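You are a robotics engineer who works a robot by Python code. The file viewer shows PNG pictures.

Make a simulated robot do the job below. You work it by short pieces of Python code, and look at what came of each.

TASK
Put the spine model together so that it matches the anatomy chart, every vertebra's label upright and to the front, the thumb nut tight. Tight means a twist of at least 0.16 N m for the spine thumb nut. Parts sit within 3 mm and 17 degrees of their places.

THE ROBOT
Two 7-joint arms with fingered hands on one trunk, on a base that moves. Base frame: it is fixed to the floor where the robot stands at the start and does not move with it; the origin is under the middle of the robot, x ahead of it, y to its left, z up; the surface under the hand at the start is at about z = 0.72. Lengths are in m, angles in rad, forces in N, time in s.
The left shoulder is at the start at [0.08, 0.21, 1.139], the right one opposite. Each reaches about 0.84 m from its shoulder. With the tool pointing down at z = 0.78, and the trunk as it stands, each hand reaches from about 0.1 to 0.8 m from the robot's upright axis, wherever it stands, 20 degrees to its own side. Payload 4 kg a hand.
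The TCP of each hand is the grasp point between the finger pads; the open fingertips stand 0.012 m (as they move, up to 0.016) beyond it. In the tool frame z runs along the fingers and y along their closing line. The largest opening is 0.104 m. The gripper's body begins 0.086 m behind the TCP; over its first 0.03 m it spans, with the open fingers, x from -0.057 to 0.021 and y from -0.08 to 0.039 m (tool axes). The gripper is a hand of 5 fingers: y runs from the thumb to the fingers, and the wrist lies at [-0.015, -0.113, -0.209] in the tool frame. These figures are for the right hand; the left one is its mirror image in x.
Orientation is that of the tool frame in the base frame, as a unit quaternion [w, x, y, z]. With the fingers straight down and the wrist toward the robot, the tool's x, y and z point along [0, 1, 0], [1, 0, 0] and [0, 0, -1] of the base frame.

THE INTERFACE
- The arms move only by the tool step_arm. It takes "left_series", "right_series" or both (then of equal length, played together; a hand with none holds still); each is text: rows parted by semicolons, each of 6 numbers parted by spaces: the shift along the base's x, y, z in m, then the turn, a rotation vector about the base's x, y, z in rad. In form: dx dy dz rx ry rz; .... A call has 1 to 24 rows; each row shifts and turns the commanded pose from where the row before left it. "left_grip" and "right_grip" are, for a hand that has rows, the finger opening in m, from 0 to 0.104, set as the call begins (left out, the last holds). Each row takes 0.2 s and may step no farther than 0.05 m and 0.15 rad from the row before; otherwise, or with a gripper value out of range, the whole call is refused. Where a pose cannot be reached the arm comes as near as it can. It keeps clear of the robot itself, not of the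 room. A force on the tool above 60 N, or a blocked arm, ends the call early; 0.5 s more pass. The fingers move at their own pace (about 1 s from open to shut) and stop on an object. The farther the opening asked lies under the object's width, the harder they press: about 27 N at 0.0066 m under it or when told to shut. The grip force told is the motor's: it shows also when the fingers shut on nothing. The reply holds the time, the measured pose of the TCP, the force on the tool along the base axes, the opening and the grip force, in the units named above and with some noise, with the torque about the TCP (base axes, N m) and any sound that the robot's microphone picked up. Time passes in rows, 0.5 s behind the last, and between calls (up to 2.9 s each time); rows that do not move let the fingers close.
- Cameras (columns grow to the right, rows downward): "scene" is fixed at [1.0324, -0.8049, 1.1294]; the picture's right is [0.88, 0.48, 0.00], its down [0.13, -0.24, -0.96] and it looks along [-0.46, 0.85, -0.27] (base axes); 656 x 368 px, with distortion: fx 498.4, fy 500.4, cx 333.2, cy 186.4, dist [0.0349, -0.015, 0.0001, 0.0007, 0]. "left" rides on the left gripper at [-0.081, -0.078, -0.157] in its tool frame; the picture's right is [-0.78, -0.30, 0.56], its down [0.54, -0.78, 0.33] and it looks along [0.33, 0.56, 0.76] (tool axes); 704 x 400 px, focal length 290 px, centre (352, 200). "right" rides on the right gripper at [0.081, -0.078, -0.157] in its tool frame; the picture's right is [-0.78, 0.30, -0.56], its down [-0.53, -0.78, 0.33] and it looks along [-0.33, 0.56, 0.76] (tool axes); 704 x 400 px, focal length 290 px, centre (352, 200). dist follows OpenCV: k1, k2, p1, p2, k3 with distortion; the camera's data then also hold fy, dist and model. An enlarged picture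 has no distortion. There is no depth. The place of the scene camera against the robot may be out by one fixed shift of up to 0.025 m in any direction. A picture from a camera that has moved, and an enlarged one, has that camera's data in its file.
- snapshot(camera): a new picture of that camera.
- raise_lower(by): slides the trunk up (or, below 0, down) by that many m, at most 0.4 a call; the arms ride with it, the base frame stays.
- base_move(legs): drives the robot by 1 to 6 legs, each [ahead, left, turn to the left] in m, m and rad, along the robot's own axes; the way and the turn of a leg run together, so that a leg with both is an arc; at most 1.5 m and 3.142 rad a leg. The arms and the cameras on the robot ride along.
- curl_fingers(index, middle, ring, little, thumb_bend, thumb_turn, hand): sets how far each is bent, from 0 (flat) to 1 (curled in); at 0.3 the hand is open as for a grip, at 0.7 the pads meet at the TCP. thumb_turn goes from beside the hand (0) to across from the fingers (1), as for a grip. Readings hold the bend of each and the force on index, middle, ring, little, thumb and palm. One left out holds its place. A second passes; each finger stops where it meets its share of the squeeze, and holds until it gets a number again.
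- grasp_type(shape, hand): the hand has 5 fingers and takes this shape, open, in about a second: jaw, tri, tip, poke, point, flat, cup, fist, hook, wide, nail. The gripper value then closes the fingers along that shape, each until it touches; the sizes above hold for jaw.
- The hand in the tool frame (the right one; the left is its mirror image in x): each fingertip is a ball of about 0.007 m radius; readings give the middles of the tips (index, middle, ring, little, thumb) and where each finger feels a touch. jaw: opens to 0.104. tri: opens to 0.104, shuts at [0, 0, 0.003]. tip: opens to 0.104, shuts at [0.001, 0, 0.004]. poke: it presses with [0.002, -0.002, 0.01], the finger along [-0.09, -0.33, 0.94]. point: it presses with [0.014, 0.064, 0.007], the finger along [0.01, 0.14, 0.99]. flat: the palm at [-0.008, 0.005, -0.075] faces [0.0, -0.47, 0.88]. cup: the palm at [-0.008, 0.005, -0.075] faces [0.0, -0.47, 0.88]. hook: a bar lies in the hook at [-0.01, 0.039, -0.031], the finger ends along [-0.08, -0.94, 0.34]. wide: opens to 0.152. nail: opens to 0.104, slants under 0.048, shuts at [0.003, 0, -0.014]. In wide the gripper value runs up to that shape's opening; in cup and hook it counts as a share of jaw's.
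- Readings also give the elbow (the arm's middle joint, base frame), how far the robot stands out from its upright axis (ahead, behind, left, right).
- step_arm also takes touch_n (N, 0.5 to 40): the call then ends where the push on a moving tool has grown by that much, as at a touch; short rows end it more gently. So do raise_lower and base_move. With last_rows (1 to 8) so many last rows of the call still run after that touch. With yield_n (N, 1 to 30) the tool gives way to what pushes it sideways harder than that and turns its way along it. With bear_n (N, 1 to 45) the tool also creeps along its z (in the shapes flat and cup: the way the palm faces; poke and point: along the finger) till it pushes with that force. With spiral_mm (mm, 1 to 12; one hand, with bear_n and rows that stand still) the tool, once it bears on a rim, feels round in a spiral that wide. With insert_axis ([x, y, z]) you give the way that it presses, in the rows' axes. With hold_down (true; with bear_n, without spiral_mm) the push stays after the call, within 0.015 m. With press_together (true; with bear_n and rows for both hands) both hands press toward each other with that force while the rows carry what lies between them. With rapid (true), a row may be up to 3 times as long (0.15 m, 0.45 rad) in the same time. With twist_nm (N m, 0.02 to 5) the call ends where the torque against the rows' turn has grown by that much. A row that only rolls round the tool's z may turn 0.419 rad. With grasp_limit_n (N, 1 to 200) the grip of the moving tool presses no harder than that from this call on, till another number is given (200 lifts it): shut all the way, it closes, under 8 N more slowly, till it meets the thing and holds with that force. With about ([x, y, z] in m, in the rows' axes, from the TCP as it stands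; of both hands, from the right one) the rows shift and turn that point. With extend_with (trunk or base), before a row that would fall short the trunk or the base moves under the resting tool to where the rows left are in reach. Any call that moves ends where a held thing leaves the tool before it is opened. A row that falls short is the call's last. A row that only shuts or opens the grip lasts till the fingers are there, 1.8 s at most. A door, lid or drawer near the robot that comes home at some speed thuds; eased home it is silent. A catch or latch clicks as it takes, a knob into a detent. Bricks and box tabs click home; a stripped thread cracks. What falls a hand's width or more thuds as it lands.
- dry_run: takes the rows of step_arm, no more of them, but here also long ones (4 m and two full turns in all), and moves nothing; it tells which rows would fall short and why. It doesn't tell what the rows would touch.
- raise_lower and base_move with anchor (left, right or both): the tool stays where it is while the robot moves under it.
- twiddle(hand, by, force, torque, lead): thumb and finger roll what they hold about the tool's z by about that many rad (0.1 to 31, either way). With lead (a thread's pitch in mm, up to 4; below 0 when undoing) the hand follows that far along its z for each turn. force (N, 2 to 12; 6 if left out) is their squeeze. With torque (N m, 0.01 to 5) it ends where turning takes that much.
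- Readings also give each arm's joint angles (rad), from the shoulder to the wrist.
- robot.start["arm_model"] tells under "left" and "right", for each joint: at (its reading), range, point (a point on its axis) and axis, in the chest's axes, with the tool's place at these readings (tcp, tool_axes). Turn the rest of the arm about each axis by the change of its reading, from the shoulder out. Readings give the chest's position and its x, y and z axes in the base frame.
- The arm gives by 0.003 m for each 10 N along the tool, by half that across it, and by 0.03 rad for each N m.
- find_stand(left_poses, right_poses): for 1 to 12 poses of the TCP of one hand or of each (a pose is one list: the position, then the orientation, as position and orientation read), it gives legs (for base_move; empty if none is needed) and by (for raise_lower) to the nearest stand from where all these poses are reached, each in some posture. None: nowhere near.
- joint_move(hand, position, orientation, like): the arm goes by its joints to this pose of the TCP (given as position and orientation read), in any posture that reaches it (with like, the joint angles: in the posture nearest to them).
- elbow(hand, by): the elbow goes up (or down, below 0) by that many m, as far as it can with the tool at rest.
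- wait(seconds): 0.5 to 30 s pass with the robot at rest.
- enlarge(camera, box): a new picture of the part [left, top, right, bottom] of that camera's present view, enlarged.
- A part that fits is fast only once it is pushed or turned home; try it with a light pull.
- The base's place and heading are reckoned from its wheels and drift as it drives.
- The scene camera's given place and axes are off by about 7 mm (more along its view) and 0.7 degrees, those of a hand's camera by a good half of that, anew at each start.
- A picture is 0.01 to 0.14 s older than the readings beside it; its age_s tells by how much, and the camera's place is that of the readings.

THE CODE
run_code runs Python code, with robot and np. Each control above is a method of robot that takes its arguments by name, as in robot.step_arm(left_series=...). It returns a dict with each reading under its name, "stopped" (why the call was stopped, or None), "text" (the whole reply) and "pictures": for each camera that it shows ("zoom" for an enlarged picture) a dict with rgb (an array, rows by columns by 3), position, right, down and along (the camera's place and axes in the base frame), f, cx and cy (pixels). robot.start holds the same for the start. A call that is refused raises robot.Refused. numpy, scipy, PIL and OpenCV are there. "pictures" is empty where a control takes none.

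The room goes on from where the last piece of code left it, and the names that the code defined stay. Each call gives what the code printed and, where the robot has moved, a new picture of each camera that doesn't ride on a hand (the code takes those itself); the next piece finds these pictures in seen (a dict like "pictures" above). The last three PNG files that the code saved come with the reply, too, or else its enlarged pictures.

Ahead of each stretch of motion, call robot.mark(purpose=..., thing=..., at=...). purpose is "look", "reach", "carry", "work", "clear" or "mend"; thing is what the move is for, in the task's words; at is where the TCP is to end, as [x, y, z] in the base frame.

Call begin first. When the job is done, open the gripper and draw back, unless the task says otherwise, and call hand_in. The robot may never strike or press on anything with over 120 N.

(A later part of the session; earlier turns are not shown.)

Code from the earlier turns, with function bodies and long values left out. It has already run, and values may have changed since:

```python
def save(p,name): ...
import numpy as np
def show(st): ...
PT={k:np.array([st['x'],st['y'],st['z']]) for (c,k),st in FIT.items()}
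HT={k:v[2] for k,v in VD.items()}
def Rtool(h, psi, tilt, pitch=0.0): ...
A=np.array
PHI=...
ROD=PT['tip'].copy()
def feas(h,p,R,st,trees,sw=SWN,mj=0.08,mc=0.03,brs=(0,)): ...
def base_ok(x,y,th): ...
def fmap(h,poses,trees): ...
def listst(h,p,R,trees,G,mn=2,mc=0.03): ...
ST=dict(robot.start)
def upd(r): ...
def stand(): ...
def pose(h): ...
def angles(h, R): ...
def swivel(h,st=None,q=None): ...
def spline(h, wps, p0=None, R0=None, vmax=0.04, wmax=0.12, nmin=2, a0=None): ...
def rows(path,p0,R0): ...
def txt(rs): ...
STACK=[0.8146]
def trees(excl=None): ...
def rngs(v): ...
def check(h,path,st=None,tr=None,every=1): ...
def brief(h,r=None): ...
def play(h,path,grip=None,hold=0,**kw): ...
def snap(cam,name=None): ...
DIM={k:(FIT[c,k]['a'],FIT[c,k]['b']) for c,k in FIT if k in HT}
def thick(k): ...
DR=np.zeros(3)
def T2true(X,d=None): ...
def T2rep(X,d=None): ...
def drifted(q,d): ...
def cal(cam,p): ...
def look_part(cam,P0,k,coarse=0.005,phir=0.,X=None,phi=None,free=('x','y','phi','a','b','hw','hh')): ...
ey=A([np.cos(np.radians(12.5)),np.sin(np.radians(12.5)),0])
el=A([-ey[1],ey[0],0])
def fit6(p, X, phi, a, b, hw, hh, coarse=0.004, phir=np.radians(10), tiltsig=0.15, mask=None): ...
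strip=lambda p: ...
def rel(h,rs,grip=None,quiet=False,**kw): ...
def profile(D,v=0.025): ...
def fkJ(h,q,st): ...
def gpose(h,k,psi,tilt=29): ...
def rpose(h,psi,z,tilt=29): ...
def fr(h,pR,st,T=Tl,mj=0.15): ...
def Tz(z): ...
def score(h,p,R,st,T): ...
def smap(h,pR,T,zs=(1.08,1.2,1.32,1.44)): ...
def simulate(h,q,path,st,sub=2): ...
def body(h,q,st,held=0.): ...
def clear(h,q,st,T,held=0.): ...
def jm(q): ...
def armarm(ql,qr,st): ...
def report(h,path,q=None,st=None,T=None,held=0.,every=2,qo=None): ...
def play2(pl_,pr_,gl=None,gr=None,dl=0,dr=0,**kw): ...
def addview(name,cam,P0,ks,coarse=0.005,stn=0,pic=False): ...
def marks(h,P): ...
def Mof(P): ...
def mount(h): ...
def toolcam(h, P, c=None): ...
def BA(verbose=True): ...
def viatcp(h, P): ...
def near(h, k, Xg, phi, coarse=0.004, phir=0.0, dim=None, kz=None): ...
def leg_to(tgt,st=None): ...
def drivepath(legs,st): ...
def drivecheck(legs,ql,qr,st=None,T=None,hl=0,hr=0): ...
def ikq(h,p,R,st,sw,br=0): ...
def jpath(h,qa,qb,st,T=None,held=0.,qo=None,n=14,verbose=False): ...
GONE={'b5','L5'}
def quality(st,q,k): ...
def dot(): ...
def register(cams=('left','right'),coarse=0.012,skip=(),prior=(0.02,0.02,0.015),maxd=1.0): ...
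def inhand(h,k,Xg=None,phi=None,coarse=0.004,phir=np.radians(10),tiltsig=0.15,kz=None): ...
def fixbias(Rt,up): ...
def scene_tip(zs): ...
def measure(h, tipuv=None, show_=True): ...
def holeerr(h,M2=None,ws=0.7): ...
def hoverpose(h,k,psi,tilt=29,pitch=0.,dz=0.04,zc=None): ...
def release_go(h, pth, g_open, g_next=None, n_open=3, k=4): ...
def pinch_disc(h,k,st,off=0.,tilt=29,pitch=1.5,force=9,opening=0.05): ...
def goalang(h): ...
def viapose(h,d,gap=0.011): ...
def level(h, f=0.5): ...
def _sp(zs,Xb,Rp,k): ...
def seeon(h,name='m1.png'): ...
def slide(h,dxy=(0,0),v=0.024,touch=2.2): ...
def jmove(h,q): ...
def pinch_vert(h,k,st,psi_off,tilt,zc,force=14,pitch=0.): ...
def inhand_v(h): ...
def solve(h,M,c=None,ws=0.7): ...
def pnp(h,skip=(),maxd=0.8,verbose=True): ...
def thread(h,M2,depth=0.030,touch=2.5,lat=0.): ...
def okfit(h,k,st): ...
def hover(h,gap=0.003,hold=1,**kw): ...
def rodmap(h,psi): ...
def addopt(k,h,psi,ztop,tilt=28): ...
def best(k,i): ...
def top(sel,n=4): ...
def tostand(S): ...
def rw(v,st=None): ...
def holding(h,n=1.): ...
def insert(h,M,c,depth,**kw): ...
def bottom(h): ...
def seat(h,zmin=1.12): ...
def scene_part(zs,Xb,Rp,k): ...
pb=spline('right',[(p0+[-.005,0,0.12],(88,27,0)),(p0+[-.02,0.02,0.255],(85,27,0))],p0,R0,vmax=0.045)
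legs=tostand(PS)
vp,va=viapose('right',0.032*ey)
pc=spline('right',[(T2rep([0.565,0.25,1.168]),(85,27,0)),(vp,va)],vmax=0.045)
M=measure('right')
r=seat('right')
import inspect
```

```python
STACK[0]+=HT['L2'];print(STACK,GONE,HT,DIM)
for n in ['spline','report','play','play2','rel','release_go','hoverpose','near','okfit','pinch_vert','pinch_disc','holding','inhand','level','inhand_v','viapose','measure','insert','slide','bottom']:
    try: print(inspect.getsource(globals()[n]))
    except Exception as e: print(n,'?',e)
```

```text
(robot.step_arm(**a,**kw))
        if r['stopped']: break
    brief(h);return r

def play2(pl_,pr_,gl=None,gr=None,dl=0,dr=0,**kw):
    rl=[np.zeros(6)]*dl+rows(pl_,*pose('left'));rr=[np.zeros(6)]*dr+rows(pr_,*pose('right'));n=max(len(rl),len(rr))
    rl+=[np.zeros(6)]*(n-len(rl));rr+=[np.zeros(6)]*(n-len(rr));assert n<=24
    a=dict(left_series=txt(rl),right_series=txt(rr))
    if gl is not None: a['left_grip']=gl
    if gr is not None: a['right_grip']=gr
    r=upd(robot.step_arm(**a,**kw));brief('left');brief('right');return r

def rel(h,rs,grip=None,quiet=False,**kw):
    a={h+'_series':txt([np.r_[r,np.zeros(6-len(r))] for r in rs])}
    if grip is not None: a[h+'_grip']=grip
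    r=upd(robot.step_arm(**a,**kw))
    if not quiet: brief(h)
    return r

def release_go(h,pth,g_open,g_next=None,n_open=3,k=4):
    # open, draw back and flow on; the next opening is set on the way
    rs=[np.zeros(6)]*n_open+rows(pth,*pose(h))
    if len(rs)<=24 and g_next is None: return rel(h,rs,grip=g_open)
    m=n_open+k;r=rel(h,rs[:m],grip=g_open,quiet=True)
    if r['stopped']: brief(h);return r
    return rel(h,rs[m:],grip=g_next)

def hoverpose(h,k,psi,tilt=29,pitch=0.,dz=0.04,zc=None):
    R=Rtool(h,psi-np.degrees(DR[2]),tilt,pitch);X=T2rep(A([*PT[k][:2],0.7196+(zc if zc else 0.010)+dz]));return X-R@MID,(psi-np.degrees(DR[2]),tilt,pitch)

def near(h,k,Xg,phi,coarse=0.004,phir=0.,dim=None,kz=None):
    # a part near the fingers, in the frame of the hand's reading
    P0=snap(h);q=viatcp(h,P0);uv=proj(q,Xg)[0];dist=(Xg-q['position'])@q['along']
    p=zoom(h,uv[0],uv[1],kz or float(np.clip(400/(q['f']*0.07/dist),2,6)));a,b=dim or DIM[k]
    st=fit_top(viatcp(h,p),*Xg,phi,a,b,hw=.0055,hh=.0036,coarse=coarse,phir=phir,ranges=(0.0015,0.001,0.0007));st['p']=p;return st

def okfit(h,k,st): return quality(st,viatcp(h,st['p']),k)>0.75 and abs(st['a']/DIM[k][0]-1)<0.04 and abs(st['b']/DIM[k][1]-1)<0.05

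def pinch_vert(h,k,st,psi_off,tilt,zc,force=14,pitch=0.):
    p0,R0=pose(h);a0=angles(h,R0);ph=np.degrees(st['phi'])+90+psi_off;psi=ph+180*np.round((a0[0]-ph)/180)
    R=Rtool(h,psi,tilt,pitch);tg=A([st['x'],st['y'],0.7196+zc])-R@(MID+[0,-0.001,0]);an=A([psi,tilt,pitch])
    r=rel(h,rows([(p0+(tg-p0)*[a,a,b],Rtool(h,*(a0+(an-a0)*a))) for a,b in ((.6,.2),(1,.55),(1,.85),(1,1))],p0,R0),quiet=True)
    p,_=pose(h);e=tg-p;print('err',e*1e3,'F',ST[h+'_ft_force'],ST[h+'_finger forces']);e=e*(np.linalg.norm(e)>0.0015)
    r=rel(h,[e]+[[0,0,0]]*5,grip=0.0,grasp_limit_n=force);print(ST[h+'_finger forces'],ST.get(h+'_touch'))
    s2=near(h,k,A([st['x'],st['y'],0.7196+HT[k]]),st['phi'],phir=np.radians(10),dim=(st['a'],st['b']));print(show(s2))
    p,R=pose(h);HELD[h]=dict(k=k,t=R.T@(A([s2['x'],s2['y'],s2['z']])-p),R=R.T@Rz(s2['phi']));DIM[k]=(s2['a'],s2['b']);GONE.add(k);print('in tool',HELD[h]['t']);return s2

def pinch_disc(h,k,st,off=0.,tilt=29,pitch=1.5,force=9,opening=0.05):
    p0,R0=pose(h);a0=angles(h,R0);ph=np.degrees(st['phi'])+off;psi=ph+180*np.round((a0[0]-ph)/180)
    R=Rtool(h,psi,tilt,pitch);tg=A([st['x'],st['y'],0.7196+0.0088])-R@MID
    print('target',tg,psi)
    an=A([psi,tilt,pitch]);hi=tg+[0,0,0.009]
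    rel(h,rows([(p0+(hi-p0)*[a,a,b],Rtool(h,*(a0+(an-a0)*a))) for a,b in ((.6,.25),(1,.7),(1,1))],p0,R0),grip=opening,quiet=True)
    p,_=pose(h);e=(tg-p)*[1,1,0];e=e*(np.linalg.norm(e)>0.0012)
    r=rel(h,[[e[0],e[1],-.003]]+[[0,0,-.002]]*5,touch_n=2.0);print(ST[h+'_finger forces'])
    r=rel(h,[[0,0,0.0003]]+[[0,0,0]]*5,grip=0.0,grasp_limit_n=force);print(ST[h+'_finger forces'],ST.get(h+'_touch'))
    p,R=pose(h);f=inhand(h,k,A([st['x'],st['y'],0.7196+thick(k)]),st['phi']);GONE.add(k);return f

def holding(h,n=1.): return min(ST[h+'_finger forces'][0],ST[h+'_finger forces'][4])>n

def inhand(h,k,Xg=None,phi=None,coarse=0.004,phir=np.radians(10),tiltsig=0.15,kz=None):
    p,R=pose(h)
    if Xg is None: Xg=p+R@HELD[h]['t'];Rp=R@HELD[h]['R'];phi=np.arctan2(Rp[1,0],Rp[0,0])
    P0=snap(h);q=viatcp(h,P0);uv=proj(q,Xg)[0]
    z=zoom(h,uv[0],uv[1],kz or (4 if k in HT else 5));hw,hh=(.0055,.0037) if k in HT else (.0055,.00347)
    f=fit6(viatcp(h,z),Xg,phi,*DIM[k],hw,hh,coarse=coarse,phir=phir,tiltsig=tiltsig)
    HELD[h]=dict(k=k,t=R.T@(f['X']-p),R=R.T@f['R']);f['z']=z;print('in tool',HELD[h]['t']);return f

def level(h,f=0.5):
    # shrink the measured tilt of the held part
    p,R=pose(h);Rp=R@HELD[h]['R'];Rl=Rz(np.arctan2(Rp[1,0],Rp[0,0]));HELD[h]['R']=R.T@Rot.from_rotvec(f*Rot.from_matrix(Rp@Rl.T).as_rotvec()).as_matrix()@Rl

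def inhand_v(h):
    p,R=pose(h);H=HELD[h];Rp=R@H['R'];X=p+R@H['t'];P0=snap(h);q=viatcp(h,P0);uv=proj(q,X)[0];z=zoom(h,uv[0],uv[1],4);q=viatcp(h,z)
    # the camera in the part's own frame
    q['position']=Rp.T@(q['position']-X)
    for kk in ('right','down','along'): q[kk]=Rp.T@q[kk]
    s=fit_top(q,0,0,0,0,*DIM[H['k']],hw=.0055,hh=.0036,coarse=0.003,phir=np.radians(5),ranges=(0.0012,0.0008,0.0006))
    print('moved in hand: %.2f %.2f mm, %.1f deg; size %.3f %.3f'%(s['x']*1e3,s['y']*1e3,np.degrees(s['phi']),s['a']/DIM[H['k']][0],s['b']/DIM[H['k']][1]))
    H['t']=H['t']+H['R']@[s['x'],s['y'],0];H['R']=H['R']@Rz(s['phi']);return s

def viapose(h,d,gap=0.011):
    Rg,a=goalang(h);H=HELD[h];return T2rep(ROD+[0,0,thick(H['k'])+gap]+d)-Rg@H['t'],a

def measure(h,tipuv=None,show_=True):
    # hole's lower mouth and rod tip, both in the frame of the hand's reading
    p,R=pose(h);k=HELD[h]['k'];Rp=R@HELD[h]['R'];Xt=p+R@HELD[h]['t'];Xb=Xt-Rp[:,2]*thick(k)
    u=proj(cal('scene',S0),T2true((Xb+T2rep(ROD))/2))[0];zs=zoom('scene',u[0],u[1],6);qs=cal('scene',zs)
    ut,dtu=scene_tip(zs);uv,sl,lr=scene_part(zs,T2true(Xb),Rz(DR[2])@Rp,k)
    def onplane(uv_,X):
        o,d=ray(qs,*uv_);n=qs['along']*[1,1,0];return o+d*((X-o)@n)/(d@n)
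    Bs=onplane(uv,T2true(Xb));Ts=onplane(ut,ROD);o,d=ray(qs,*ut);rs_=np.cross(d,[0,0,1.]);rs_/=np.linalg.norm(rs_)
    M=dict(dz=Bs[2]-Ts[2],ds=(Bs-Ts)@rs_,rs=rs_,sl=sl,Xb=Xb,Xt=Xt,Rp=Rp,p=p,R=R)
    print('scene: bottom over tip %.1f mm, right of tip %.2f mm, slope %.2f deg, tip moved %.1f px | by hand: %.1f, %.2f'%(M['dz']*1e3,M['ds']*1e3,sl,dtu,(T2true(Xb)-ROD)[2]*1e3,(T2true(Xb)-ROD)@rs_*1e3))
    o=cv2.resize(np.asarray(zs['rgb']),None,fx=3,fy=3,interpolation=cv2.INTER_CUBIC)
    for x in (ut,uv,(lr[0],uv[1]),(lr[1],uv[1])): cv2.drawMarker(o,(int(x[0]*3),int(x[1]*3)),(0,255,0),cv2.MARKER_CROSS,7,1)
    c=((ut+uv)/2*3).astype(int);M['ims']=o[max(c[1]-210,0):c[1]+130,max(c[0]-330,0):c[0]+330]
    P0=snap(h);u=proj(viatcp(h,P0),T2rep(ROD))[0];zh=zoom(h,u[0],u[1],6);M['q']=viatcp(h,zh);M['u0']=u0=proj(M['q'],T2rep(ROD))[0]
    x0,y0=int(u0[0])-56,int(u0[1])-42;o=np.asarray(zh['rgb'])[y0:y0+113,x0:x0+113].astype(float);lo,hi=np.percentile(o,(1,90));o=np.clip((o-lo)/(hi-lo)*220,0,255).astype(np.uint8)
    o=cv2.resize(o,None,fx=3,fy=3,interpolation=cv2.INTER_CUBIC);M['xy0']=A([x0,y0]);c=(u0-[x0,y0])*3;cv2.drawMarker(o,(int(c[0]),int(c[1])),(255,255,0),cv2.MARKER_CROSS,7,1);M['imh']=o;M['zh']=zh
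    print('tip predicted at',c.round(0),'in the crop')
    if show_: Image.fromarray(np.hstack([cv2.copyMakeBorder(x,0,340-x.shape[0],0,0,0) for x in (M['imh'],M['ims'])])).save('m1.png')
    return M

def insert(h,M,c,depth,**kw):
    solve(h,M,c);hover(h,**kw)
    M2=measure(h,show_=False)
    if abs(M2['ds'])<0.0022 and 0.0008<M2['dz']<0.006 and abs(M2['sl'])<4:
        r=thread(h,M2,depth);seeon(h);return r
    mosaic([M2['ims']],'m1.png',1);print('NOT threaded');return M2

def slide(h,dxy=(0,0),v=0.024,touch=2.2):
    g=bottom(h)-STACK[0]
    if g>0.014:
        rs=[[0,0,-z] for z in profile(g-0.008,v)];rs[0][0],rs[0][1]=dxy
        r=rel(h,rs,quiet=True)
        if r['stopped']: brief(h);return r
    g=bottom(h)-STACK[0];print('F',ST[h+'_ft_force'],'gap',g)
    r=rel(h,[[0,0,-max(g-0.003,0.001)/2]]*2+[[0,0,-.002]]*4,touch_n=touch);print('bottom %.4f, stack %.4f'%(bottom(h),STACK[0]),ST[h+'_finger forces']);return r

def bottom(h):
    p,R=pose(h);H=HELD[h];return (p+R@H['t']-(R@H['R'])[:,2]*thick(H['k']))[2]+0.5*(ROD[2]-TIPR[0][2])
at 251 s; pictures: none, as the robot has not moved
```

```python
h='right';p0,R0=pose(h);a0=angles(h,R0);print(p0,a0,ey,el,stand())
hp,ha=hoverpose(h,'b3',-8,28.5,1,dz=0.036);print(hp,ha)
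wps=[(p0+[0,0,0.028]+0.004*ey,a0),(p0+[0,0,0.05]+0.035*ey-0.005*el,a0+[-3,0,0]),(p0+[0,0,0.055]+0.035*ey-0.07*el,a0+[-12,0,0]),(A([0.47,0.26,1.0]),(60,26,0)),(A([0.41,0.05,0.97]),(30,27,0)),(A([0.41,-0.18,0.90]),(3,28,0)),(hp+[-0.015,0.01,0.05],ha),(hp,ha)]
pth=spline(h,wps,vmax=0.045);Q=report(h,pth,every=1)
```

```text
[0.5154 0.4632 0.9513] [93.4883 25.6337 -0.6763] [0.9763 0.2164 0.    ] [-0.2164  0.9763  0.    ] (0.1187, 0.2573, -0.02, 1.1801)
[ 0.4657 -0.3341  0.7687] (np.float64(-9.375585780337746), 28.5, 1)
 0 [0.517 0.464 0.971] [93. 26. -1.] sw   70 clr [0.07  0.014 0.237 0.01 ] jm 0.66 (6) err 0.000 aa 0.23
 1 [0.54  0.465 0.996] [92. 26. -1.] sw   70 clr [0.074 0.035 0.236 0.026] jm 0.62 (6) err 0.000 aa 0.23
 2 [0.561 0.439 1.005] [86. 26. -1.] sw   70 clr [0.06  0.055 0.207 0.044] jm 0.64 (6) err 0.000 aa 0.26
 3 [0.564 0.395 1.006] [80. 26. -1.] sw   70 clr [0.051 0.077 0.164 0.051] jm 0.69 (6) err 0.000 aa 0.27
 4 [0.546 0.355 1.005] [74. 26. -1.] sw   70 clr [0.06  0.059 0.134 0.064] jm 0.76 (6) err 0.000 aa 0.27
 5 [0.517 0.322 1.004] [69. 26. -0.] sw   71 clr [0.081 0.062 0.126 0.091] jm 0.81 (6) err 0.000 aa 0.26
 6 [0.487 0.288 1.002] [64. 26. -0.] sw   71 clr [0.11  0.081 0.109 0.126] jm 0.84 (2) err 0.000 aa 0.25
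 7 [0.466 0.25  0.999] [58. 26. -0.] sw   71 clr [0.138 0.085 0.093 0.167] jm 0.82 (4) err 0.000 aa 0.26
 8 [0.449 0.209 0.995] [52. 26. -0.] sw   70 clr [0.166 0.084 0.093 0.21 ] jm 0.68 (4) err 0.000 aa 0.27
 9 [0.433 0.167 0.99 ] [46. 26. -0.] sw   69 clr [0.194 0.095 0.105 0.254] jm 0.58 (4) err 0.000 aa 0.27
10 [0.42  0.125 0.984] [40. 27. -0.] sw   68 clr [0.22  0.105 0.114 0.298] jm 0.40 (1) err 0.000 aa 0.27
11 [0.412 0.082 0.976] [34. 27. -0.] sw   66 clr [0.242 0.11  0.119 0.343] jm 0.17 (1) err 0.000 aa 0.27
12 [0.41  0.038 0.968] [28. 27. -0.] sw   65 clr [0.256 0.109 0.118 0.387] jm 0.00 (1) err 0.000 aa 0.27
13 [ 0.41  -0.005  0.958] [23. 27. -0.] sw   64 clr [0.269 0.107 0.115 0.431] jm -0.12 (1) err 0.000 aa 0.27
14 [ 0.41  -0.048  0.946] [18. 27. -0.] sw   63 clr [0.281 0.104 0.109 0.475] jm -0.20 (1) err 0.000 aa 0.27
15 [ 0.41  -0.091  0.933] [13. 28. -0.] sw   62 clr [0.281 0.103 0.101 0.519] jm -0.24 (1) err 0.000 aa 0.27
16 [ 0.41  -0.133  0.918] [ 8. 28. -0.] sw   61 clr [0.271 0.112 0.096 0.563] jm -0.25 (1) err 0.000 aa 0.27
17 [ 0.41  -0.174  0.902] [ 4. 28. -0.] sw   59 clr [0.26  0.124 0.104 0.604] jm -0.24 (1) err 0.000 aa 0.27
18 [ 0.413 -0.216  0.886] [-0. 28.  0.] sw   57 clr [0.248 0.146 0.124 0.645] jm -0.19 (1) err 0.000 aa 0.27
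19 [ 0.422 -0.256  0.87 ] [-4. 28.  0.] sw   55 clr [0.235 0.172 0.151 0.684] jm -0.10 (1) err 0.000 aa 0.27
20 [ 0.435 -0.294  0.85 ] [-8. 28.  1.] sw   53 clr [0.222 0.2   0.181 0.719] jm 0.01 (1) err 0.000 aa 0.27
21 [ 0.45  -0.323  0.821] [-9. 28.  1.] sw   52 clr [0.204 0.222 0.205 0.743] jm 0.13 (1) err 0.000 aa 0.27
22 [ 0.46  -0.332  0.788] [-9. 28.  1.] sw   51 clr [0.176 0.227 0.211 0.751] jm 0.22 (1) err 0.000 aa 0.27
23 [ 0.466 -0.334  0.769] [-9. 28.  1.] sw   50 clr [0.159 0.228 0.21  0.752] jm 0.27 (1) err 0.000 aa 0.27
rows 24 min clr arm,hand,fing-chart,fing-rod [0.051 0.014 0.093 0.01 ] jm -0.25 aa 0.23 end sw 50 [ 1.6   0.93 -1.05  0.7   1.59 -1.32 -0.86]
at 251 s; pictures: none, as the robot has not moved
```

```python
for zz,xx,ps in ((0.87,0.43,(60,35,10)),(0.85,0.43,(65,40,12)),(0.85,0.43,(50,20,0)),(0.83,0.42,(60,30,5))):
    wps=[(p0+[0,0,0.028]+0.004*ey,a0),(p0+[0,0,0.045]+0.035*ey-0.005*el,a0+[-3,0,0]),(p0+[0,0,0.04]+0.033*ey-0.075*el,a0+[-12,0,0]),(A([0.47,0.28,0.93]),(ps[0],26,0)),(A([xx,0.08,zz]),(ps[1],27,0)),(A([xx,-0.16,zz-0.01]),(ps[2],28,0)),(hp+[-0.01,0.015,0.03],ha),(hp,ha)]
    pth=spline(h,wps,vmax=0.047);Q=report(h,pth,every=0)
```

```text
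rows 23 min clr arm,hand,fing-chart,fing-rod [0.04  0.014 0.055 0.01 ] jm -0.10 aa 0.23 end sw 100 [ 1.63  1.22 -1.89  0.7   2.46 -1.06 -0.99]
rows 23 min clr arm,hand,fing-chart,fing-rod [0.04  0.014 0.045 0.01 ] jm -0.07 aa 0.23 end sw 99 [ 1.63  1.21 -1.87  0.7   2.44 -1.06 -0.99]
rows 24 min clr arm,hand,fing-chart,fing-rod [0.04  0.014 0.046 0.01 ] jm -0.11 aa 0.23 end sw 104 [ 1.62  1.24 -1.95  0.7   2.54 -1.05 -1.01]
rows 23 min clr arm,hand,fing-chart,fing-rod [0.04  0.014 0.046 0.01 ] jm -0.10 aa 0.23 end sw 104 [ 1.62  1.24 -1.95  0.7   2.54 -1.05 -1.01]
at 251 s; pictures: none, as the robot has not moved
```

```python
print([ (j['range']) for j in robot.start['arm_model']['right']['joints']] if 'joints' in robot.start['arm_model']['right'] else robot.start['arm_model']['right'].keys())
Q=report(h,pth,every=1)
T=trees()
for p,R in pth[4::2]:
    f=feas(h,p,R,stand(),T,mj=0.15);print(p.round(2),f)
```

```text
dict_keys(['at', 'range', 'point', 'axis', 'slides', 'tcp', 'tool_axes'])
 0 [0.517 0.464 0.972] [93. 26. -1.] sw   70 clr [0.07  0.014 0.237 0.01 ] jm 0.66 (6) err 0.000 aa 0.23
 1 [0.543 0.466 0.994] [92. 26. -1.] sw   70 clr [0.073 0.038 0.236 0.029] jm 0.62 (6) err 0.000 aa 0.24
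 2 [0.561 0.435 0.995] [86. 26. -1.] sw   70 clr [0.053 0.056 0.202 0.038] jm 0.66 (6) err 0.000 aa 0.26
 3 [0.563 0.39  0.99 ] [80. 26. -1.] sw   69 clr [0.04  0.062 0.157 0.038] jm 0.71 (6) err 0.000 aa 0.27
 4 [0.542 0.354 0.977] [74. 26. -0.] sw   70 clr [0.042 0.037 0.129 0.048] jm 0.80 (6) err 0.000 aa 0.27
 5 [0.51  0.326 0.959] [69. 26. -0.] sw   70 clr [0.065 0.05  0.12  0.071] jm 0.89 (6) err 0.000 aa 0.25
 6 [0.48  0.297 0.94 ] [63. 26. -0.] sw   71 clr [0.094 0.067 0.105 0.102] jm 0.96 (6) err 0.000 aa 0.24
 7 [0.462 0.261 0.919] [57. 26. -0.] sw   70 clr [0.116 0.06  0.074 0.144] jm 0.84 (4) err 0.000 aa 0.25
 8 [0.448 0.224 0.896] [51. 26. -0.] sw   70 clr [0.134 0.046 0.055 0.186] jm 0.74 (4) err 0.000 aa 0.27
 9 [0.436 0.187 0.872] [45. 26. -0.] sw   70 clr [0.153 0.045 0.054 0.228] jm 0.60 (1) err 0.000 aa 0.27
10 [0.427 0.148 0.851] [39. 27. -0.] sw   73 clr [0.17  0.044 0.053 0.265] jm 0.37 (1) err 0.000 aa 0.27
11 [0.421 0.106 0.834] [33. 27. -0.] sw   78 clr [0.186 0.044 0.053 0.307] jm 0.18 (1) err 0.000 aa 0.27
12 [0.42  0.061 0.829] [28. 27. -0.] sw   86 clr [0.2   0.044 0.052 0.353] jm 0.07 (1) err 0.000 aa 0.27
13 [0.42  0.015 0.826] [22. 27. -0.] sw   92 clr [0.214 0.044 0.052 0.4  ] jm -0.01 (1) err 0.000 aa 0.27
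14 [ 0.42  -0.031  0.825] [18. 27. -0.] sw   97 clr [0.224 0.045 0.05  0.447] jm -0.06 (1) err 0.000 aa 0.27
15 [ 0.42  -0.076  0.824] [13. 28. -0.] sw  101 clr [0.224 0.048 0.047 0.494] jm -0.09 (1) err 0.000 aa 0.27
16 [ 0.42  -0.122  0.822] [ 9. 28. -0.] sw  104 clr [0.224 0.061 0.046 0.541] jm -0.10 (1) err 0.000 aa 0.27
17 [ 0.42  -0.167  0.82 ] [ 4. 28.  0.] sw  106 clr [0.222 0.086 0.065 0.589] jm -0.09 (1) err 0.000 aa 0.27
18 [ 0.425 -0.213  0.817] [-0. 28.  0.] sw  108 clr [0.22  0.121 0.1   0.636] jm -0.05 (1) err 0.000 aa 0.27
19 [ 0.435 -0.257  0.813] [-5. 28.  1.] sw  110 clr [0.217 0.159 0.14  0.681] jm 0.01 (1) err 0.000 aa 0.27
20 [ 0.448 -0.3    0.805] [-9. 28.  1.] sw  109 clr [0.209 0.198 0.182 0.721] jm 0.10 (1) err 0.000 aa 0.27
21 [ 0.46  -0.327  0.787] [-9. 28.  1.] sw  106 clr [0.191 0.222 0.206 0.746] jm 0.20 (1) err 0.000 aa 0.27
22 [ 0.466 -0.334  0.769] [-9. 28.  1.] sw  104 clr [0.173 0.228 0.21  0.752] jm 0.25 (1) err 0.000 aa 0.27
rows 23 min clr arm,hand,fing-chart,fing-rod [0.04  0.014 0.046 0.01 ] jm -0.10 aa 0.23 end sw 104 [ 1.62  1.24 -1.95  0.7   2.54 -1.05 -1.01]
[0.54 0.35 0.98] [10, 20, 30, 40, 50, 60, 70, 80, 90, 100, 110]
[0.48 0.3  0.94] [10, 20, 30, 40, 50, 60, 70, 80, 90, 100, 110, 120]
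[0.45 0.22 0.9 ] [10, 20, 30, 40, 50, 60, 70, 80, 90, 100, 110, 120]
[0.43 0.15 0.85] [50, 60, 70, 80, 90, 100, 110, 120]
[0.42 0.06 0.83] [100, 110, 120]
[ 0.42 -0.03  0.82] []
[ 0.42 -0.12  0.82] []
[ 0.43 -0.21  0.82] [10]
[ 0.45 -0.3   0.81] [-20, -10, 0, 10, 20, 30]
[ 0.47 -0.33  0.77] [-30, -20, -10, 0, 10, 20, 30, 40, 50, 60, 70, 80, 90, 100, 110]
at 251 s; pictures: none, as the robot has not moved
```

```python
best=[]
for zz in (0.93,0.98,1.02):
  for dx in (0.085,0.1):
    for pt in (12,22):
      xx=0.478+(zz-0.72)*0.44-dx
      wps=[(p0+[0,0,0.028]+0.004*ey,a0),(p0+[0,0,0.05]+0.035*ey-0.005*el,a0+[-3,0,0]),(p0+[0,0,0.055]+0.033*ey-0.075*el,a0+[-12,0,0]),(A([xx+0.01,0.26,(zz+1.0)/2]),(62,26,pt*0.4)),(A([xx,0.06,zz]),(38,25,pt)),(A([xx-0.01,-0.16,zz-0.04]),(12,26,pt)),(hp+[0,0.012,0.055],(ha[0]+1,ha[1],4)),(hp,ha)]
      pth=spline(h,wps,vmax=0.047);print(zz,round(xx,3),pt,end=' ');Q=report(h,pth,every=0)
```

```text
0.93 0.485 12 rows 23 min clr arm,hand,fing-chart,fing-rod [0.051 0.013 0.019 0.01 ] jm 0.13 aa 0.23 end sw 64 [ 1.63  1.01 -1.29  0.7   1.81 -1.24 -0.87]
0.93 0.485 22 rows 23 min clr arm,hand,fing-chart,fing-rod [0.051 0.007 0.016 0.01 ] jm 0.16 aa 0.23 end sw 65 [ 1.64  1.01 -1.32  0.7   1.84 -1.23 -0.87]
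0.93 0.47 12 rows 23 min clr arm,hand,fing-chart,fing-rod [0.051 0.014 0.034 0.01 ] jm 0.10 aa 0.23 end sw 65 [ 1.63  1.01 -1.31  0.7   1.83 -1.24 -0.87]
0.93 0.47 22 rows 23 min clr arm,hand,fing-chart,fing-rod [0.051 0.014 0.029 0.01 ] jm 0.15 aa 0.23 end sw 66 [ 1.64  1.02 -1.33  0.7   1.85 -1.23 -0.87]
0.98 0.507 12 rows 23 min clr arm,hand,fing-chart,fing-rod [0.051 0.014 0.022 0.01 ] jm 0.16 aa 0.23 end sw 58 [ 1.62  0.97 -1.19  0.7   1.71 -1.28 -0.86]
0.98 0.507 22 rows 23 min clr arm,hand,fing-chart,fing-rod [0.051 0.009 0.018 0.01 ] jm 0.17 aa 0.23 end sw 61 [ 1.63  0.99 -1.25  0.7   1.77 -1.26 -0.86]
0.98 0.492 12 rows 23 min clr arm,hand,fing-chart,fing-rod [0.051 0.014 0.036 0.01 ] jm 0.14 aa 0.23 end sw 57 [ 1.62  0.97 -1.18  0.7   1.7  -1.28 -0.86]
0.98 0.492 22 rows 23 min clr arm,hand,fing-chart,fing-rod [0.051 0.014 0.032 0.01 ] jm 0.16 aa 0.23 end sw 61 [ 1.63  0.99 -1.24  0.7   1.76 -1.26 -0.86]
1.02 0.525 12 rows 23 min clr arm,hand,fing-chart,fing-rod [0.051 0.014 0.021 0.01 ] jm 0.17 aa 0.23 end sw 56 [ 1.61  0.96 -1.15  0.7   1.68 -1.29 -0.86]
1.02 0.525 22 rows 24 min clr arm,hand,fing-chart,fing-rod [0.051 0.01  0.016 0.01 ] jm 0.17 aa 0.23 end sw 59 [ 1.62  0.98 -1.21  0.7   1.73 -1.27 -0.86]
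1.02 0.51 12 rows 23 min clr arm,hand,fing-chart,fing-rod [0.051 0.014 0.035 0.01 ] jm 0.17 aa 0.23 end sw 54 [ 1.61  0.95 -1.13  0.7   1.66 -1.3  -0.86]
1.02 0.51 22 rows 24 min clr arm,hand,fing-chart,fing-rod [0.051 0.014 0.03  0.01 ] jm 0.17 aa 0.23 end sw 58 [ 1.62  0.97 -1.2   0.7   1.72 -1.27 -0.86]
at 251 s; pictures: none, as the robot has not moved
```

```python
zz,xx,pt=1.01,0.495,14
wps=[(p0+[0,0,0.028]+0.004*ey,a0),(p0+[0,0,0.05]+0.035*ey-0.005*el,a0+[-3,0,0]),(p0+[0,0,0.057]+0.033*ey-0.075*el,a0+[-12,0,0]),(A([xx+0.005,0.26,1.01]),(62,26,pt*0.4)),(A([xx,0.06,zz]),(38,25,pt)),(A([xx-0.015,-0.16,zz-0.04]),(12,26,pt)),(hp+[0,0.012,0.055],(ha[0]+1,ha[1],4)),(hp,ha)]
pth=spline(h,wps,vmax=0.047);Q=report(h,pth,every=0)
robot.mark(purpose='clear',thing='L2 vertebra',at=[float(x) for x in pth[3][0]])
rs=[np.zeros(6)]*3+rows(pth,*pose(h))
r=rel(h,rs[:7],grip=0.06)
if not r['stopped']:
    robot.mark(purpose='reach',thing='blue disc',at=[float(x) for x in hp])
    r=rel(h,rs[7:])
    st=near(h,'b3',T2rep(A([*PT['b3'][:2],0.7296])),np.radians(PHI['b3'])-DR[2],coarse=0.012,phir=np.radians(12));print(show(st),okfit(h,'b3',st))
    save(st['p'],'m1.png')
```

```text
rows 23 min clr arm,hand,fing-chart,fing-rod [0.053 0.014 0.048 0.01 ] jm 0.16 aa 0.23 end sw 55 [ 1.61  0.95 -1.13  0.7   1.66 -1.3  -0.86]
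right t 254.8 p [0.5625 0.3883 1.0087] ang [80.4 25.3 -0.7] F [-0.7, -0.7, 0.1] w 0.0596 gf 0.1 sw 69 q [0.047, 1.405, -1.246, 1.075, 1.901, -1.318, -0.326] zc 1.1814 stop None
right t 259.7 p [ 0.4643 -0.3349  0.7692] ang [-9.6 28.2  1.2] F [0.7, -0.4, -0.3] w 0.0596 gf 0.1 sw 61 q [1.641, 0.983, -1.253, 0.737, 1.751, -1.248, -0.843] zc 1.1804 stop None
x 0.4678 y -0.3333 z 0.7296 phi -8.7 2a 42.3 2b 30.3 hole 10.8 x 6.9 med 0.22 True
at 260 s; pictures: scene, m1.png
```

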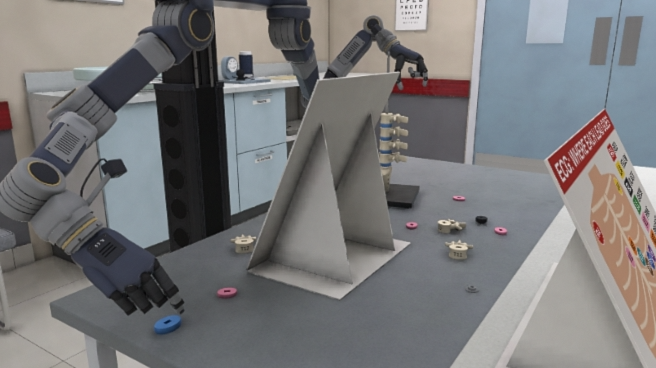

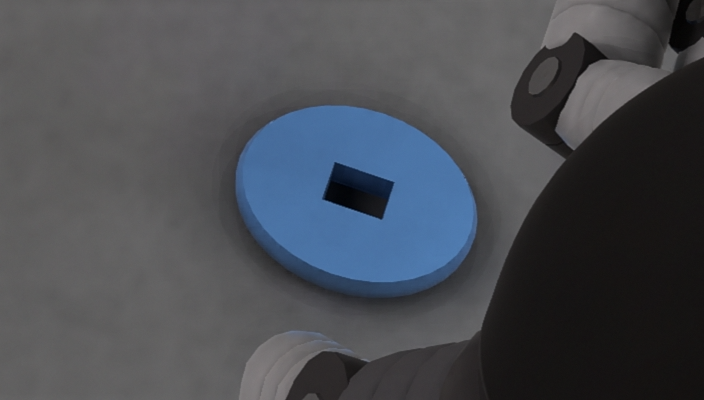

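```python
f=pinch_disc(h,'b3',st,0.,28.5,1,8,0.05);print({k:f[k] for k in f if k not in('z',)});save(f['z'],'m1.png')
vp,va=viapose(h,-0.022*ey-0.028*el);print(vp,va,holding(h))
```

```text
target [ 0.4676 -0.335   0.7315] -8.747619952140969
right t 262.3 p [ 0.4698 -0.3358  0.7329] ang [-9.  28.4  0.9] F [0.1, 0.5, -0.2] w 0.0498 gf 0.0 sw 60 q [1.541, 0.955, -1.201, 0.555, 1.772, -1.232, -0.977] zc 1.1804 stop stopped in row 5 (right hand): the force on the tool changed by as much as was asked; the commanded pose now lies on the row's line, as far along as the tool got
[0.3, 0.1, 0.0, 0.1, 0.1, 0.1]
right t 264.6 p [ 0.4696 -0.3358  0.7328] ang [-9.  28.4  0.9] F [-0.1, -0.5, 0.0] w 0.03 gf 3.0 sw 60 q [1.541, 0.955, -1.201, 0.555, 1.772, -1.234, -0.977] zc 1.1804 stop None
[2.9, 0.1, 0.0, 0.0, 2.9, 0.0] [[0.0012, 0.0148, 0.0042], None, None, None, [0.0001, -0.0167, 0.004]]
top [ 0.4677 -0.3333  0.7298] phi -9.1 tilt x 0.1 y -0.6 med 0.20 n 158
in tool [ 0.0004 -0.0022  0.0037]
{'X': array([ 0.4677, -0.3333,  0.7298]), 'R': array([[ 0.9875,  0.1574, -0.0103],
       [-0.1575,  0.9875, -0.001 ],
       [ 0.01  ,  0.0026,  0.9999]]), 'phi': np.float64(-0.15810811308249886), 'im': array([[[116, 115, 115],
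        [117, 115, 114],
        [115, 113, 113],
        ...,
        [ 46,  45,  45],
        [ 45,  44,  45],
        [ 45,  44,  45]],

       [[116, 114, 115],
        [116, 114, 115],
        [115, 113, 114],
        ...,
        [ 47,  45,  46],
        [ 45,  44,  45],
        [ 47,  46,  47]],

       [[115, 114, 114],
        [116, 114, 115],
        [115, 114, 115],
        ...,
        [ 46,  45,  45],
        [ 44,  44,  45],
        [ 45,  45,  45]],

       ...,

       [[112, 110, 112],
        [112, 111, 112],
        [112, 111, 111],
        ...,
        [ 28,  25,  24],
        [ 27,  24,  23],
        [ 27,  24,  22]],

       [[112, 111, 112],
        [113, 112, 113],
        [113, 113, 113],
        ...,
        [ 27,  24,  23],
        [ 27,  24,  23],
        [ 26,  23,  22]],

       [[113, 113, 112],
        [114, 113, 114],
        [114, 113, 113],
        ...,
        [ 28,  24,  23],
        [ 27,  24,  23],
        [ 26,  23,  23]]], shape=(400, 704, 3), dtype=uint8), 'uv': array([351.7684, 199.7781])}
[0.4977 0.4317 1.1489] [11.1897 28.2883  1.43  ] True
at 265 s; pictures: scene, m1.png
```

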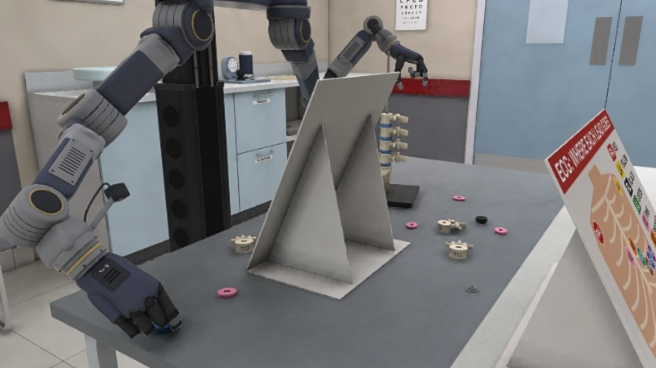

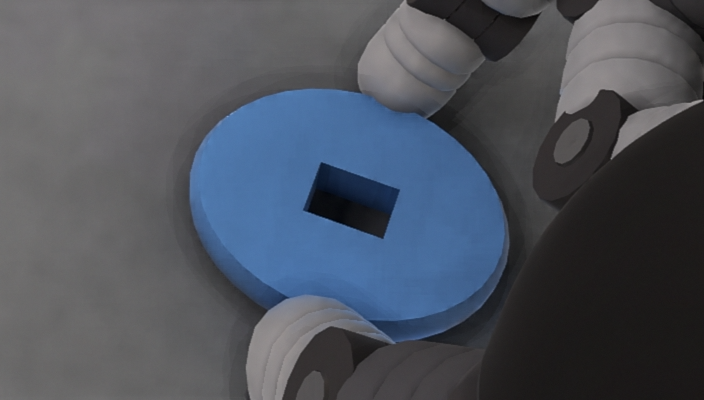

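```python
p0,R0=pose(h);a0=angles(h,R0);s0=stand()
for by in (0.16,0.2,0.24):
  st1=(s0[0],s0[1],s0[2],s0[3]+by);p1=p0+[0,0,by]
  for xx,zz in ((0.53,1.12),(0.56,1.16),(0.5,1.05)):
    wps=[(A([0.5*(xx+0.47),-0.22,0.5*(p1[2]+zz)+0.02]),(-5,28.4,1)),(A([xx,0.0,zz]),(2,28.4,1)),(A([xx-0.01,0.25,max(zz,1.13)]),(8,28.3,1.2)),(vp+[0,-0.05,0.005],va),(vp,va)]
    pth=spline(h,wps,p0=p1,R0=R0,vmax=0.045);print(by,xx,zz,end=' ');Q=report(h,pth,st=st1,held=0.025,every=0)
```

```text
0.16 0.53 1.12 rows 21 min clr arm,hand,fing-chart,fing-rod [0.149 0.079 0.068 0.026] jm 0.09 aa 0.12 end sw 54 [-0.05  1.06 -1.19  1.84  0.56 -1.5   1.52]
0.16 0.56 1.16 rows 22 min clr arm,hand,fing-chart,fing-rod [0.154 0.079 0.059 0.026] jm 0.14 aa 0.12 end sw 64 [-0.    1.19 -1.31  1.84  0.64 -1.42  1.63]
0.16 0.5 1.05 rows 21 min clr arm,hand,fing-chart,fing-rod [0.154 0.072 0.063 0.026] jm -0.02 aa 0.12 end sw 46 [-0.1   0.96 -1.07  1.84  0.48 -1.55  1.42]
0.2 0.53 1.12 rows 21 min clr arm,hand,fing-chart,fing-rod [0.176 0.079 0.07  0.026] jm 0.08 aa 0.12 end sw 46 [-0.05  0.88 -1.17  1.82  0.4  -1.45  1.43]
0.2 0.56 1.16 rows 22 min clr arm,hand,fing-chart,fing-rod [0.17  0.079 0.063 0.026] jm 0.14 aa 0.12 end sw 54 [-0.    0.99 -1.29  1.82  0.48 -1.4   1.54]
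0.2 0.5 1.05 rows 20 min clr arm,hand,fing-chart,fing-rod [0.181 0.076 0.066 0.026] jm -0.11 aa 0.12 end sw 42 [-0.08  0.83 -1.1   1.82  0.37 -1.47  1.38]
0.24 0.53 1.12 rows 20 min clr arm,hand,fing-chart,fing-rod [0.21  0.079 0.072 0.026] jm 0.07 aa 0.13 end sw 39 [-0.04  0.72 -1.16  1.79  0.28 -1.37  1.35]
0.24 0.56 1.16 rows 21 min clr arm,hand,fing-chart,fing-rod [0.199 0.079 0.067 0.026] jm 0.13 aa 0.13 end sw 46 [ 0.01  0.81 -1.28  1.79  0.34 -1.34  1.45]
0.24 0.5 1.05 rows 20 min clr arm,hand,fing-chart,fing-rod [0.21  0.078 0.069 0.026] jm -0.23 aa 0.13 end sw 38 [-0.04  0.72 -1.15  1.79  0.28 -1.37  1.34]
at 265 s; pictures: none, as the robot has not moved
```

```python
robot.mark(purpose='carry',thing='blue disc',at=[float(x) for x in T2rep(A([ROD[0],ROD[1],STACK[0]+0.013]))])
r=upd(robot.raise_lower(by=0.17));print(r['stopped'],ST[h+'_finger forces'])
if holding(h):
    p1,R1=pose(h);xx,zz=0.55,1.15
    wps=[(A([0.5*(xx+0.47),-0.22,0.5*(p1[2]+zz)+0.03]),(-5,28.4,1)),(A([xx,0.0,zz]),(2,28.4,1)),(A([xx-0.015,0.25,1.155]),(8,28.3,1.2)),(vp+[0,-0.05,0.005],va),(vp,va)]
    pth=spline(h,wps,vmax=0.045);Q=report(h,pth,held=0.025,every=0)
    r=play(h,pth,hold=1);print(ST[h+'_finger forces'])
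    f=inhand(h,'b3');level(h);M=measure(h)
```

```text
None [2.9, 0.1, 0.0, 0.1, 3.0, 0.0]
rows 22 min clr arm,hand,fing-chart,fing-rod [0.155 0.079 0.065 0.026] jm 0.12 aa 0.12 end sw 59 [-0.01  1.1  -1.27  1.84  0.58 -1.44  1.58]
right t 272.8 p [0.4952 0.4321 1.1472] ang [11.4 28.4  1.2] F [0.0, -0.2, -0.4] w 0.0299 gf 3.3 sw 68 q [0.012, 1.223, -1.384, 1.836, 0.649, -1.363, 1.689] zc 1.3495 stop None
[2.7, 0.0, 0.0, 0.0, 2.6, 0.0]
top [0.4937 0.4336 1.1437] phi 12.9 tilt x 1.0 y 0.5 med 0.24 n 156
in tool [-0.0001 -0.0011  0.004 ]
scene: bottom over tip 10.9 mm, right of tip -25.69 mm, slope 0.50 deg, tip moved 0.2 px | by hand: 8.9, -27.62
tip predicted at [171. 127.] in the crop
at 273 s; pictures: scene, m1.png
```

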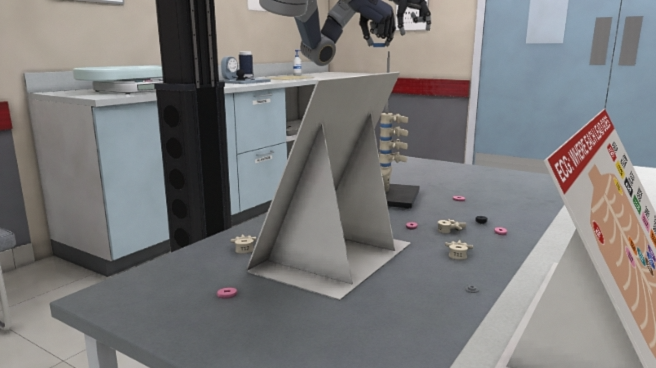

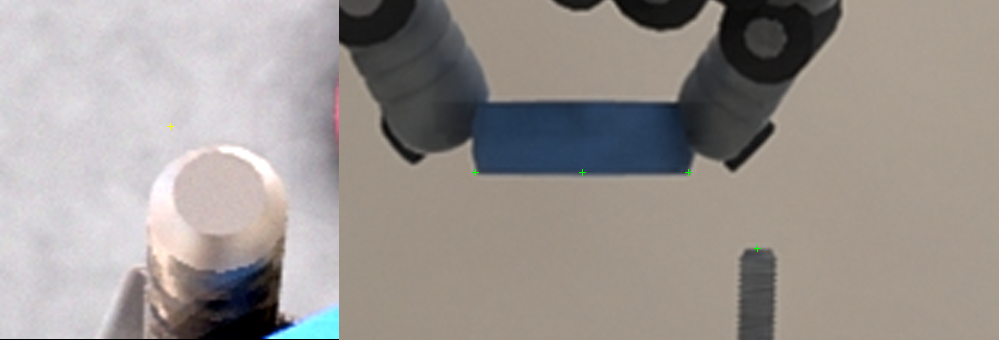

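```python
r=insert(h,M,(218,193),0.026)
```

```text
tip [0.5105 0.4623 1.1228] vs expected [-0.7 -2.9 -2. ] scene disagrees by -0.28 mm
turn deg [-0.4 -0.7 -1.8]
right t 274.1 p [0.5136 0.4585 1.1388] ang [ 9.8 27.9  1. ] F [-0.6, 0.7, -0.1] w 0.0299 gf 3.6 sw 68 q [-0.082, 1.227, -1.374, 1.705, 0.618, -1.337, 1.691] zc 1.3495 stop None
err mm [ 1.9 -2.2 -0.6] [2.6, 0.0, 0.0, 0.1, 2.6, 0.1]
scene: bottom over tip 3.8 mm, right of tip -0.36 mm, slope 0.00 deg, tip moved -0.3 px | by hand: 0.4, -0.99
tip predicted at [171. 126.] in the crop
correct mm [0.27 0.1 ]
right t 276.6 p [0.513  0.4604 1.1104] ang [ 9.8 27.9  1. ] F [-0.2, 0.5, 0.2] w 0.03 gf 3.6 sw 68 q [-0.066, 1.169, -1.433, 1.689, 0.552, -1.279, 1.71] zc 1.3515 stop None
hole - tip mm [ -0.87   1.8  -25.96] [2.6, 0.0, 0.0, 0.1, 2.8, 0.1]
at 277 s; pictures: scene, m1.png
```

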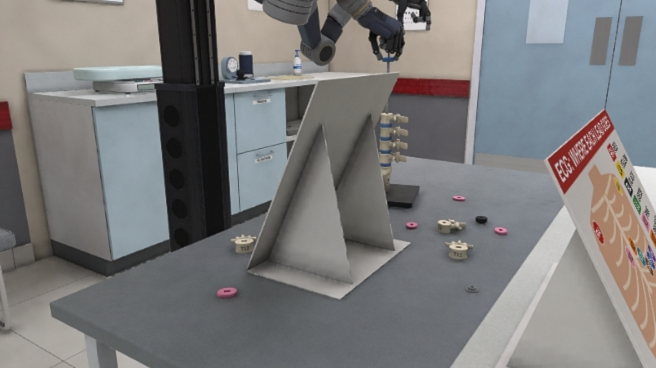

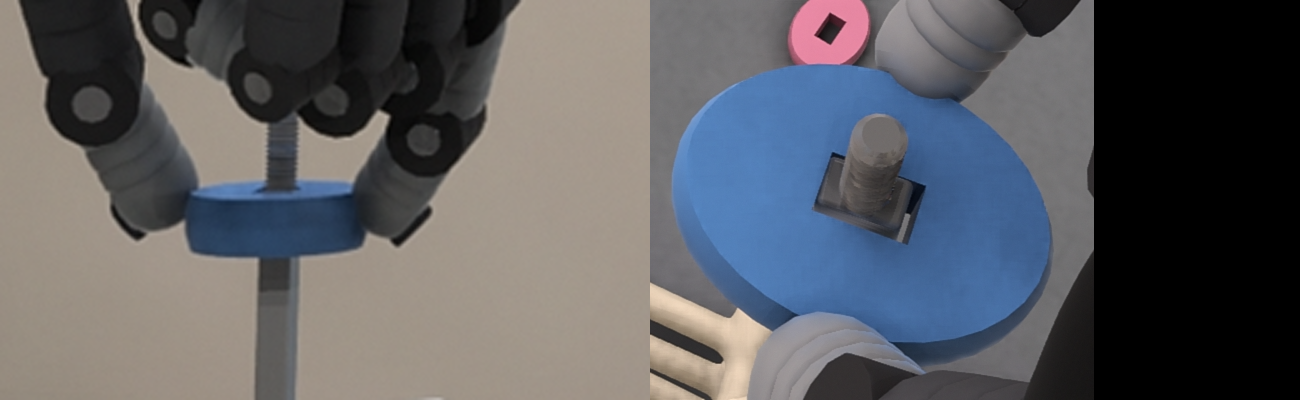

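```python
s0=stand();c=clear(h,ST[h+'_joint angles'],(s0[0],s0[1],s0[2],s0[3]-0.143),trees());print(c)
if c[0]>0.03: r=seat(h)
```

```text
[0.092  0.0249 0.2237 0.0111]
trunk None [-0.2, 1.1, -0.1] [2.9, 0.1, 0.0, 0.0, 2.4, 0.1]
F [-0.2, 1.1, -0.1] gap 0.008363291764012626
right t 280.3 p [0.5128 0.4603 0.9719] ang [ 9.8 27.9  1. ] F [0.8, -0.3, -0.3] w 0.0296 gf 5.1 sw 67 q [-0.066, 1.157, -1.445, 1.684, 0.538, -1.267, 1.716] zc 1.2178 stop stopped in row 5 (right hand): the force on the tool changed by as much as was asked; the commanded pose now lies on the row's line, as far along as the tool got
bottom 0.9594, stack 0.9571 [3.8, 0.0, 0.1, 0.0, 3.0, 0.1]
at 280 s; pictures: scene, m1.png
```

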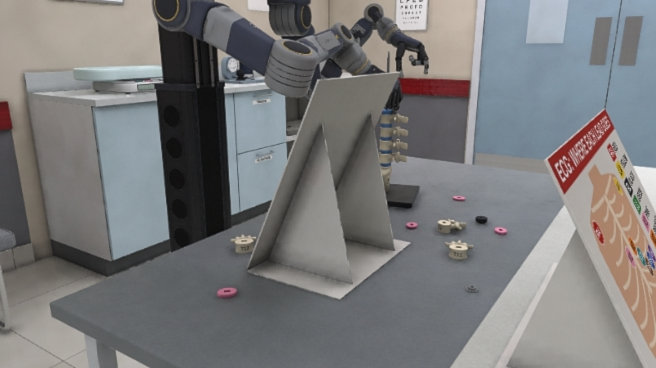

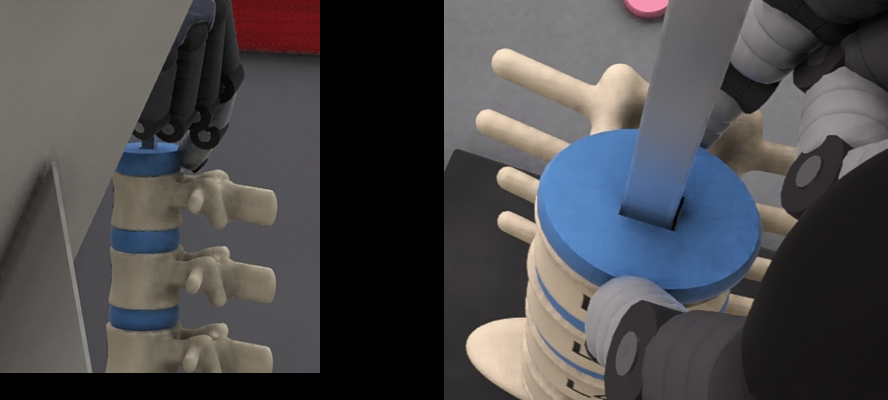

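```python
STACK[0]+=0.010
print(PT['L1'],PHI['L1'],PT['p1'],PHI['p1'],stand())
pl0,Rl0=pose('left');al0=angles('left',Rl0);print(pl0,al0)
pr0,Rr0=pose('right');ar0=angles('right',Rr0)
hpL,haL=hoverpose('left','L1',-11,30,0,dz=0.04,zc=0.016);print(hpL,haL)
hpP,haP=hoverpose('right','p1',-52,28.5,1,dz=0.036);print(hpP,haP)
T=trees();s0=stand()
for z in (1.12,1.17,1.22,1.27):
    s=(*s0[:3],z);print(z,'L1',feas('left',hpL-[0,0,0.04],Rtool('left',*haL),s,T,mj=0.12),'p1',feas('right',hpP-[0,0,0.036],Rtool('right',*haP),s,T,mj=0.12))
    print('   p1 wide',feas('right',hpP-[0,0,0.036],Rtool('right',haP[0]+90,28,1),s,T,mj=0.12))
```

```text
[0.4798 0.2655 0.7436] 79.5 [ 0.4937 -0.1987  0.7267] -51.8 (0.1187, 0.2573, -0.02, 1.2178)
[0.4876 0.7537 1.0544] [ 10.8488  14.8863 -10.0899]
[0.4779 0.2588 0.7786] (np.float64(-12.375585780337746), 30, 0)
[ 0.4789 -0.2084  0.7687] (np.float64(-53.375585780337744), 28.5, 1)
1.12 L1 [30, 40, 50, 60, 70, 80, 90, 100, 110] p1 [-30, 0]
   p1 wide [30, 40, 50, 60, 70, 80, 90, 100, 110, 120]
1.17 L1 [30, 40, 50, 60, 70, 80, 90, 100] p1 [-30, -20, -10]
   p1 wide [0, 10, 20, 30, 40, 50, 60, 70, 80, 90, 100, 110, 120]
1.22 L1 [30, 40, 50, 60, 70, 80, 90] p1 [-30, -20, -10]
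   p1 wide [-30, -20, -10, 0, 10, 20, 30, 40, 50, 60, 70, 80, 90, 100, 110, 120]
1.27 L1 [30, 40, 50, 60, 70, 80] p1 [-30, -20, -10]
   p1 wide []
at 280 s; pictures: none, as the robot has not moved
```

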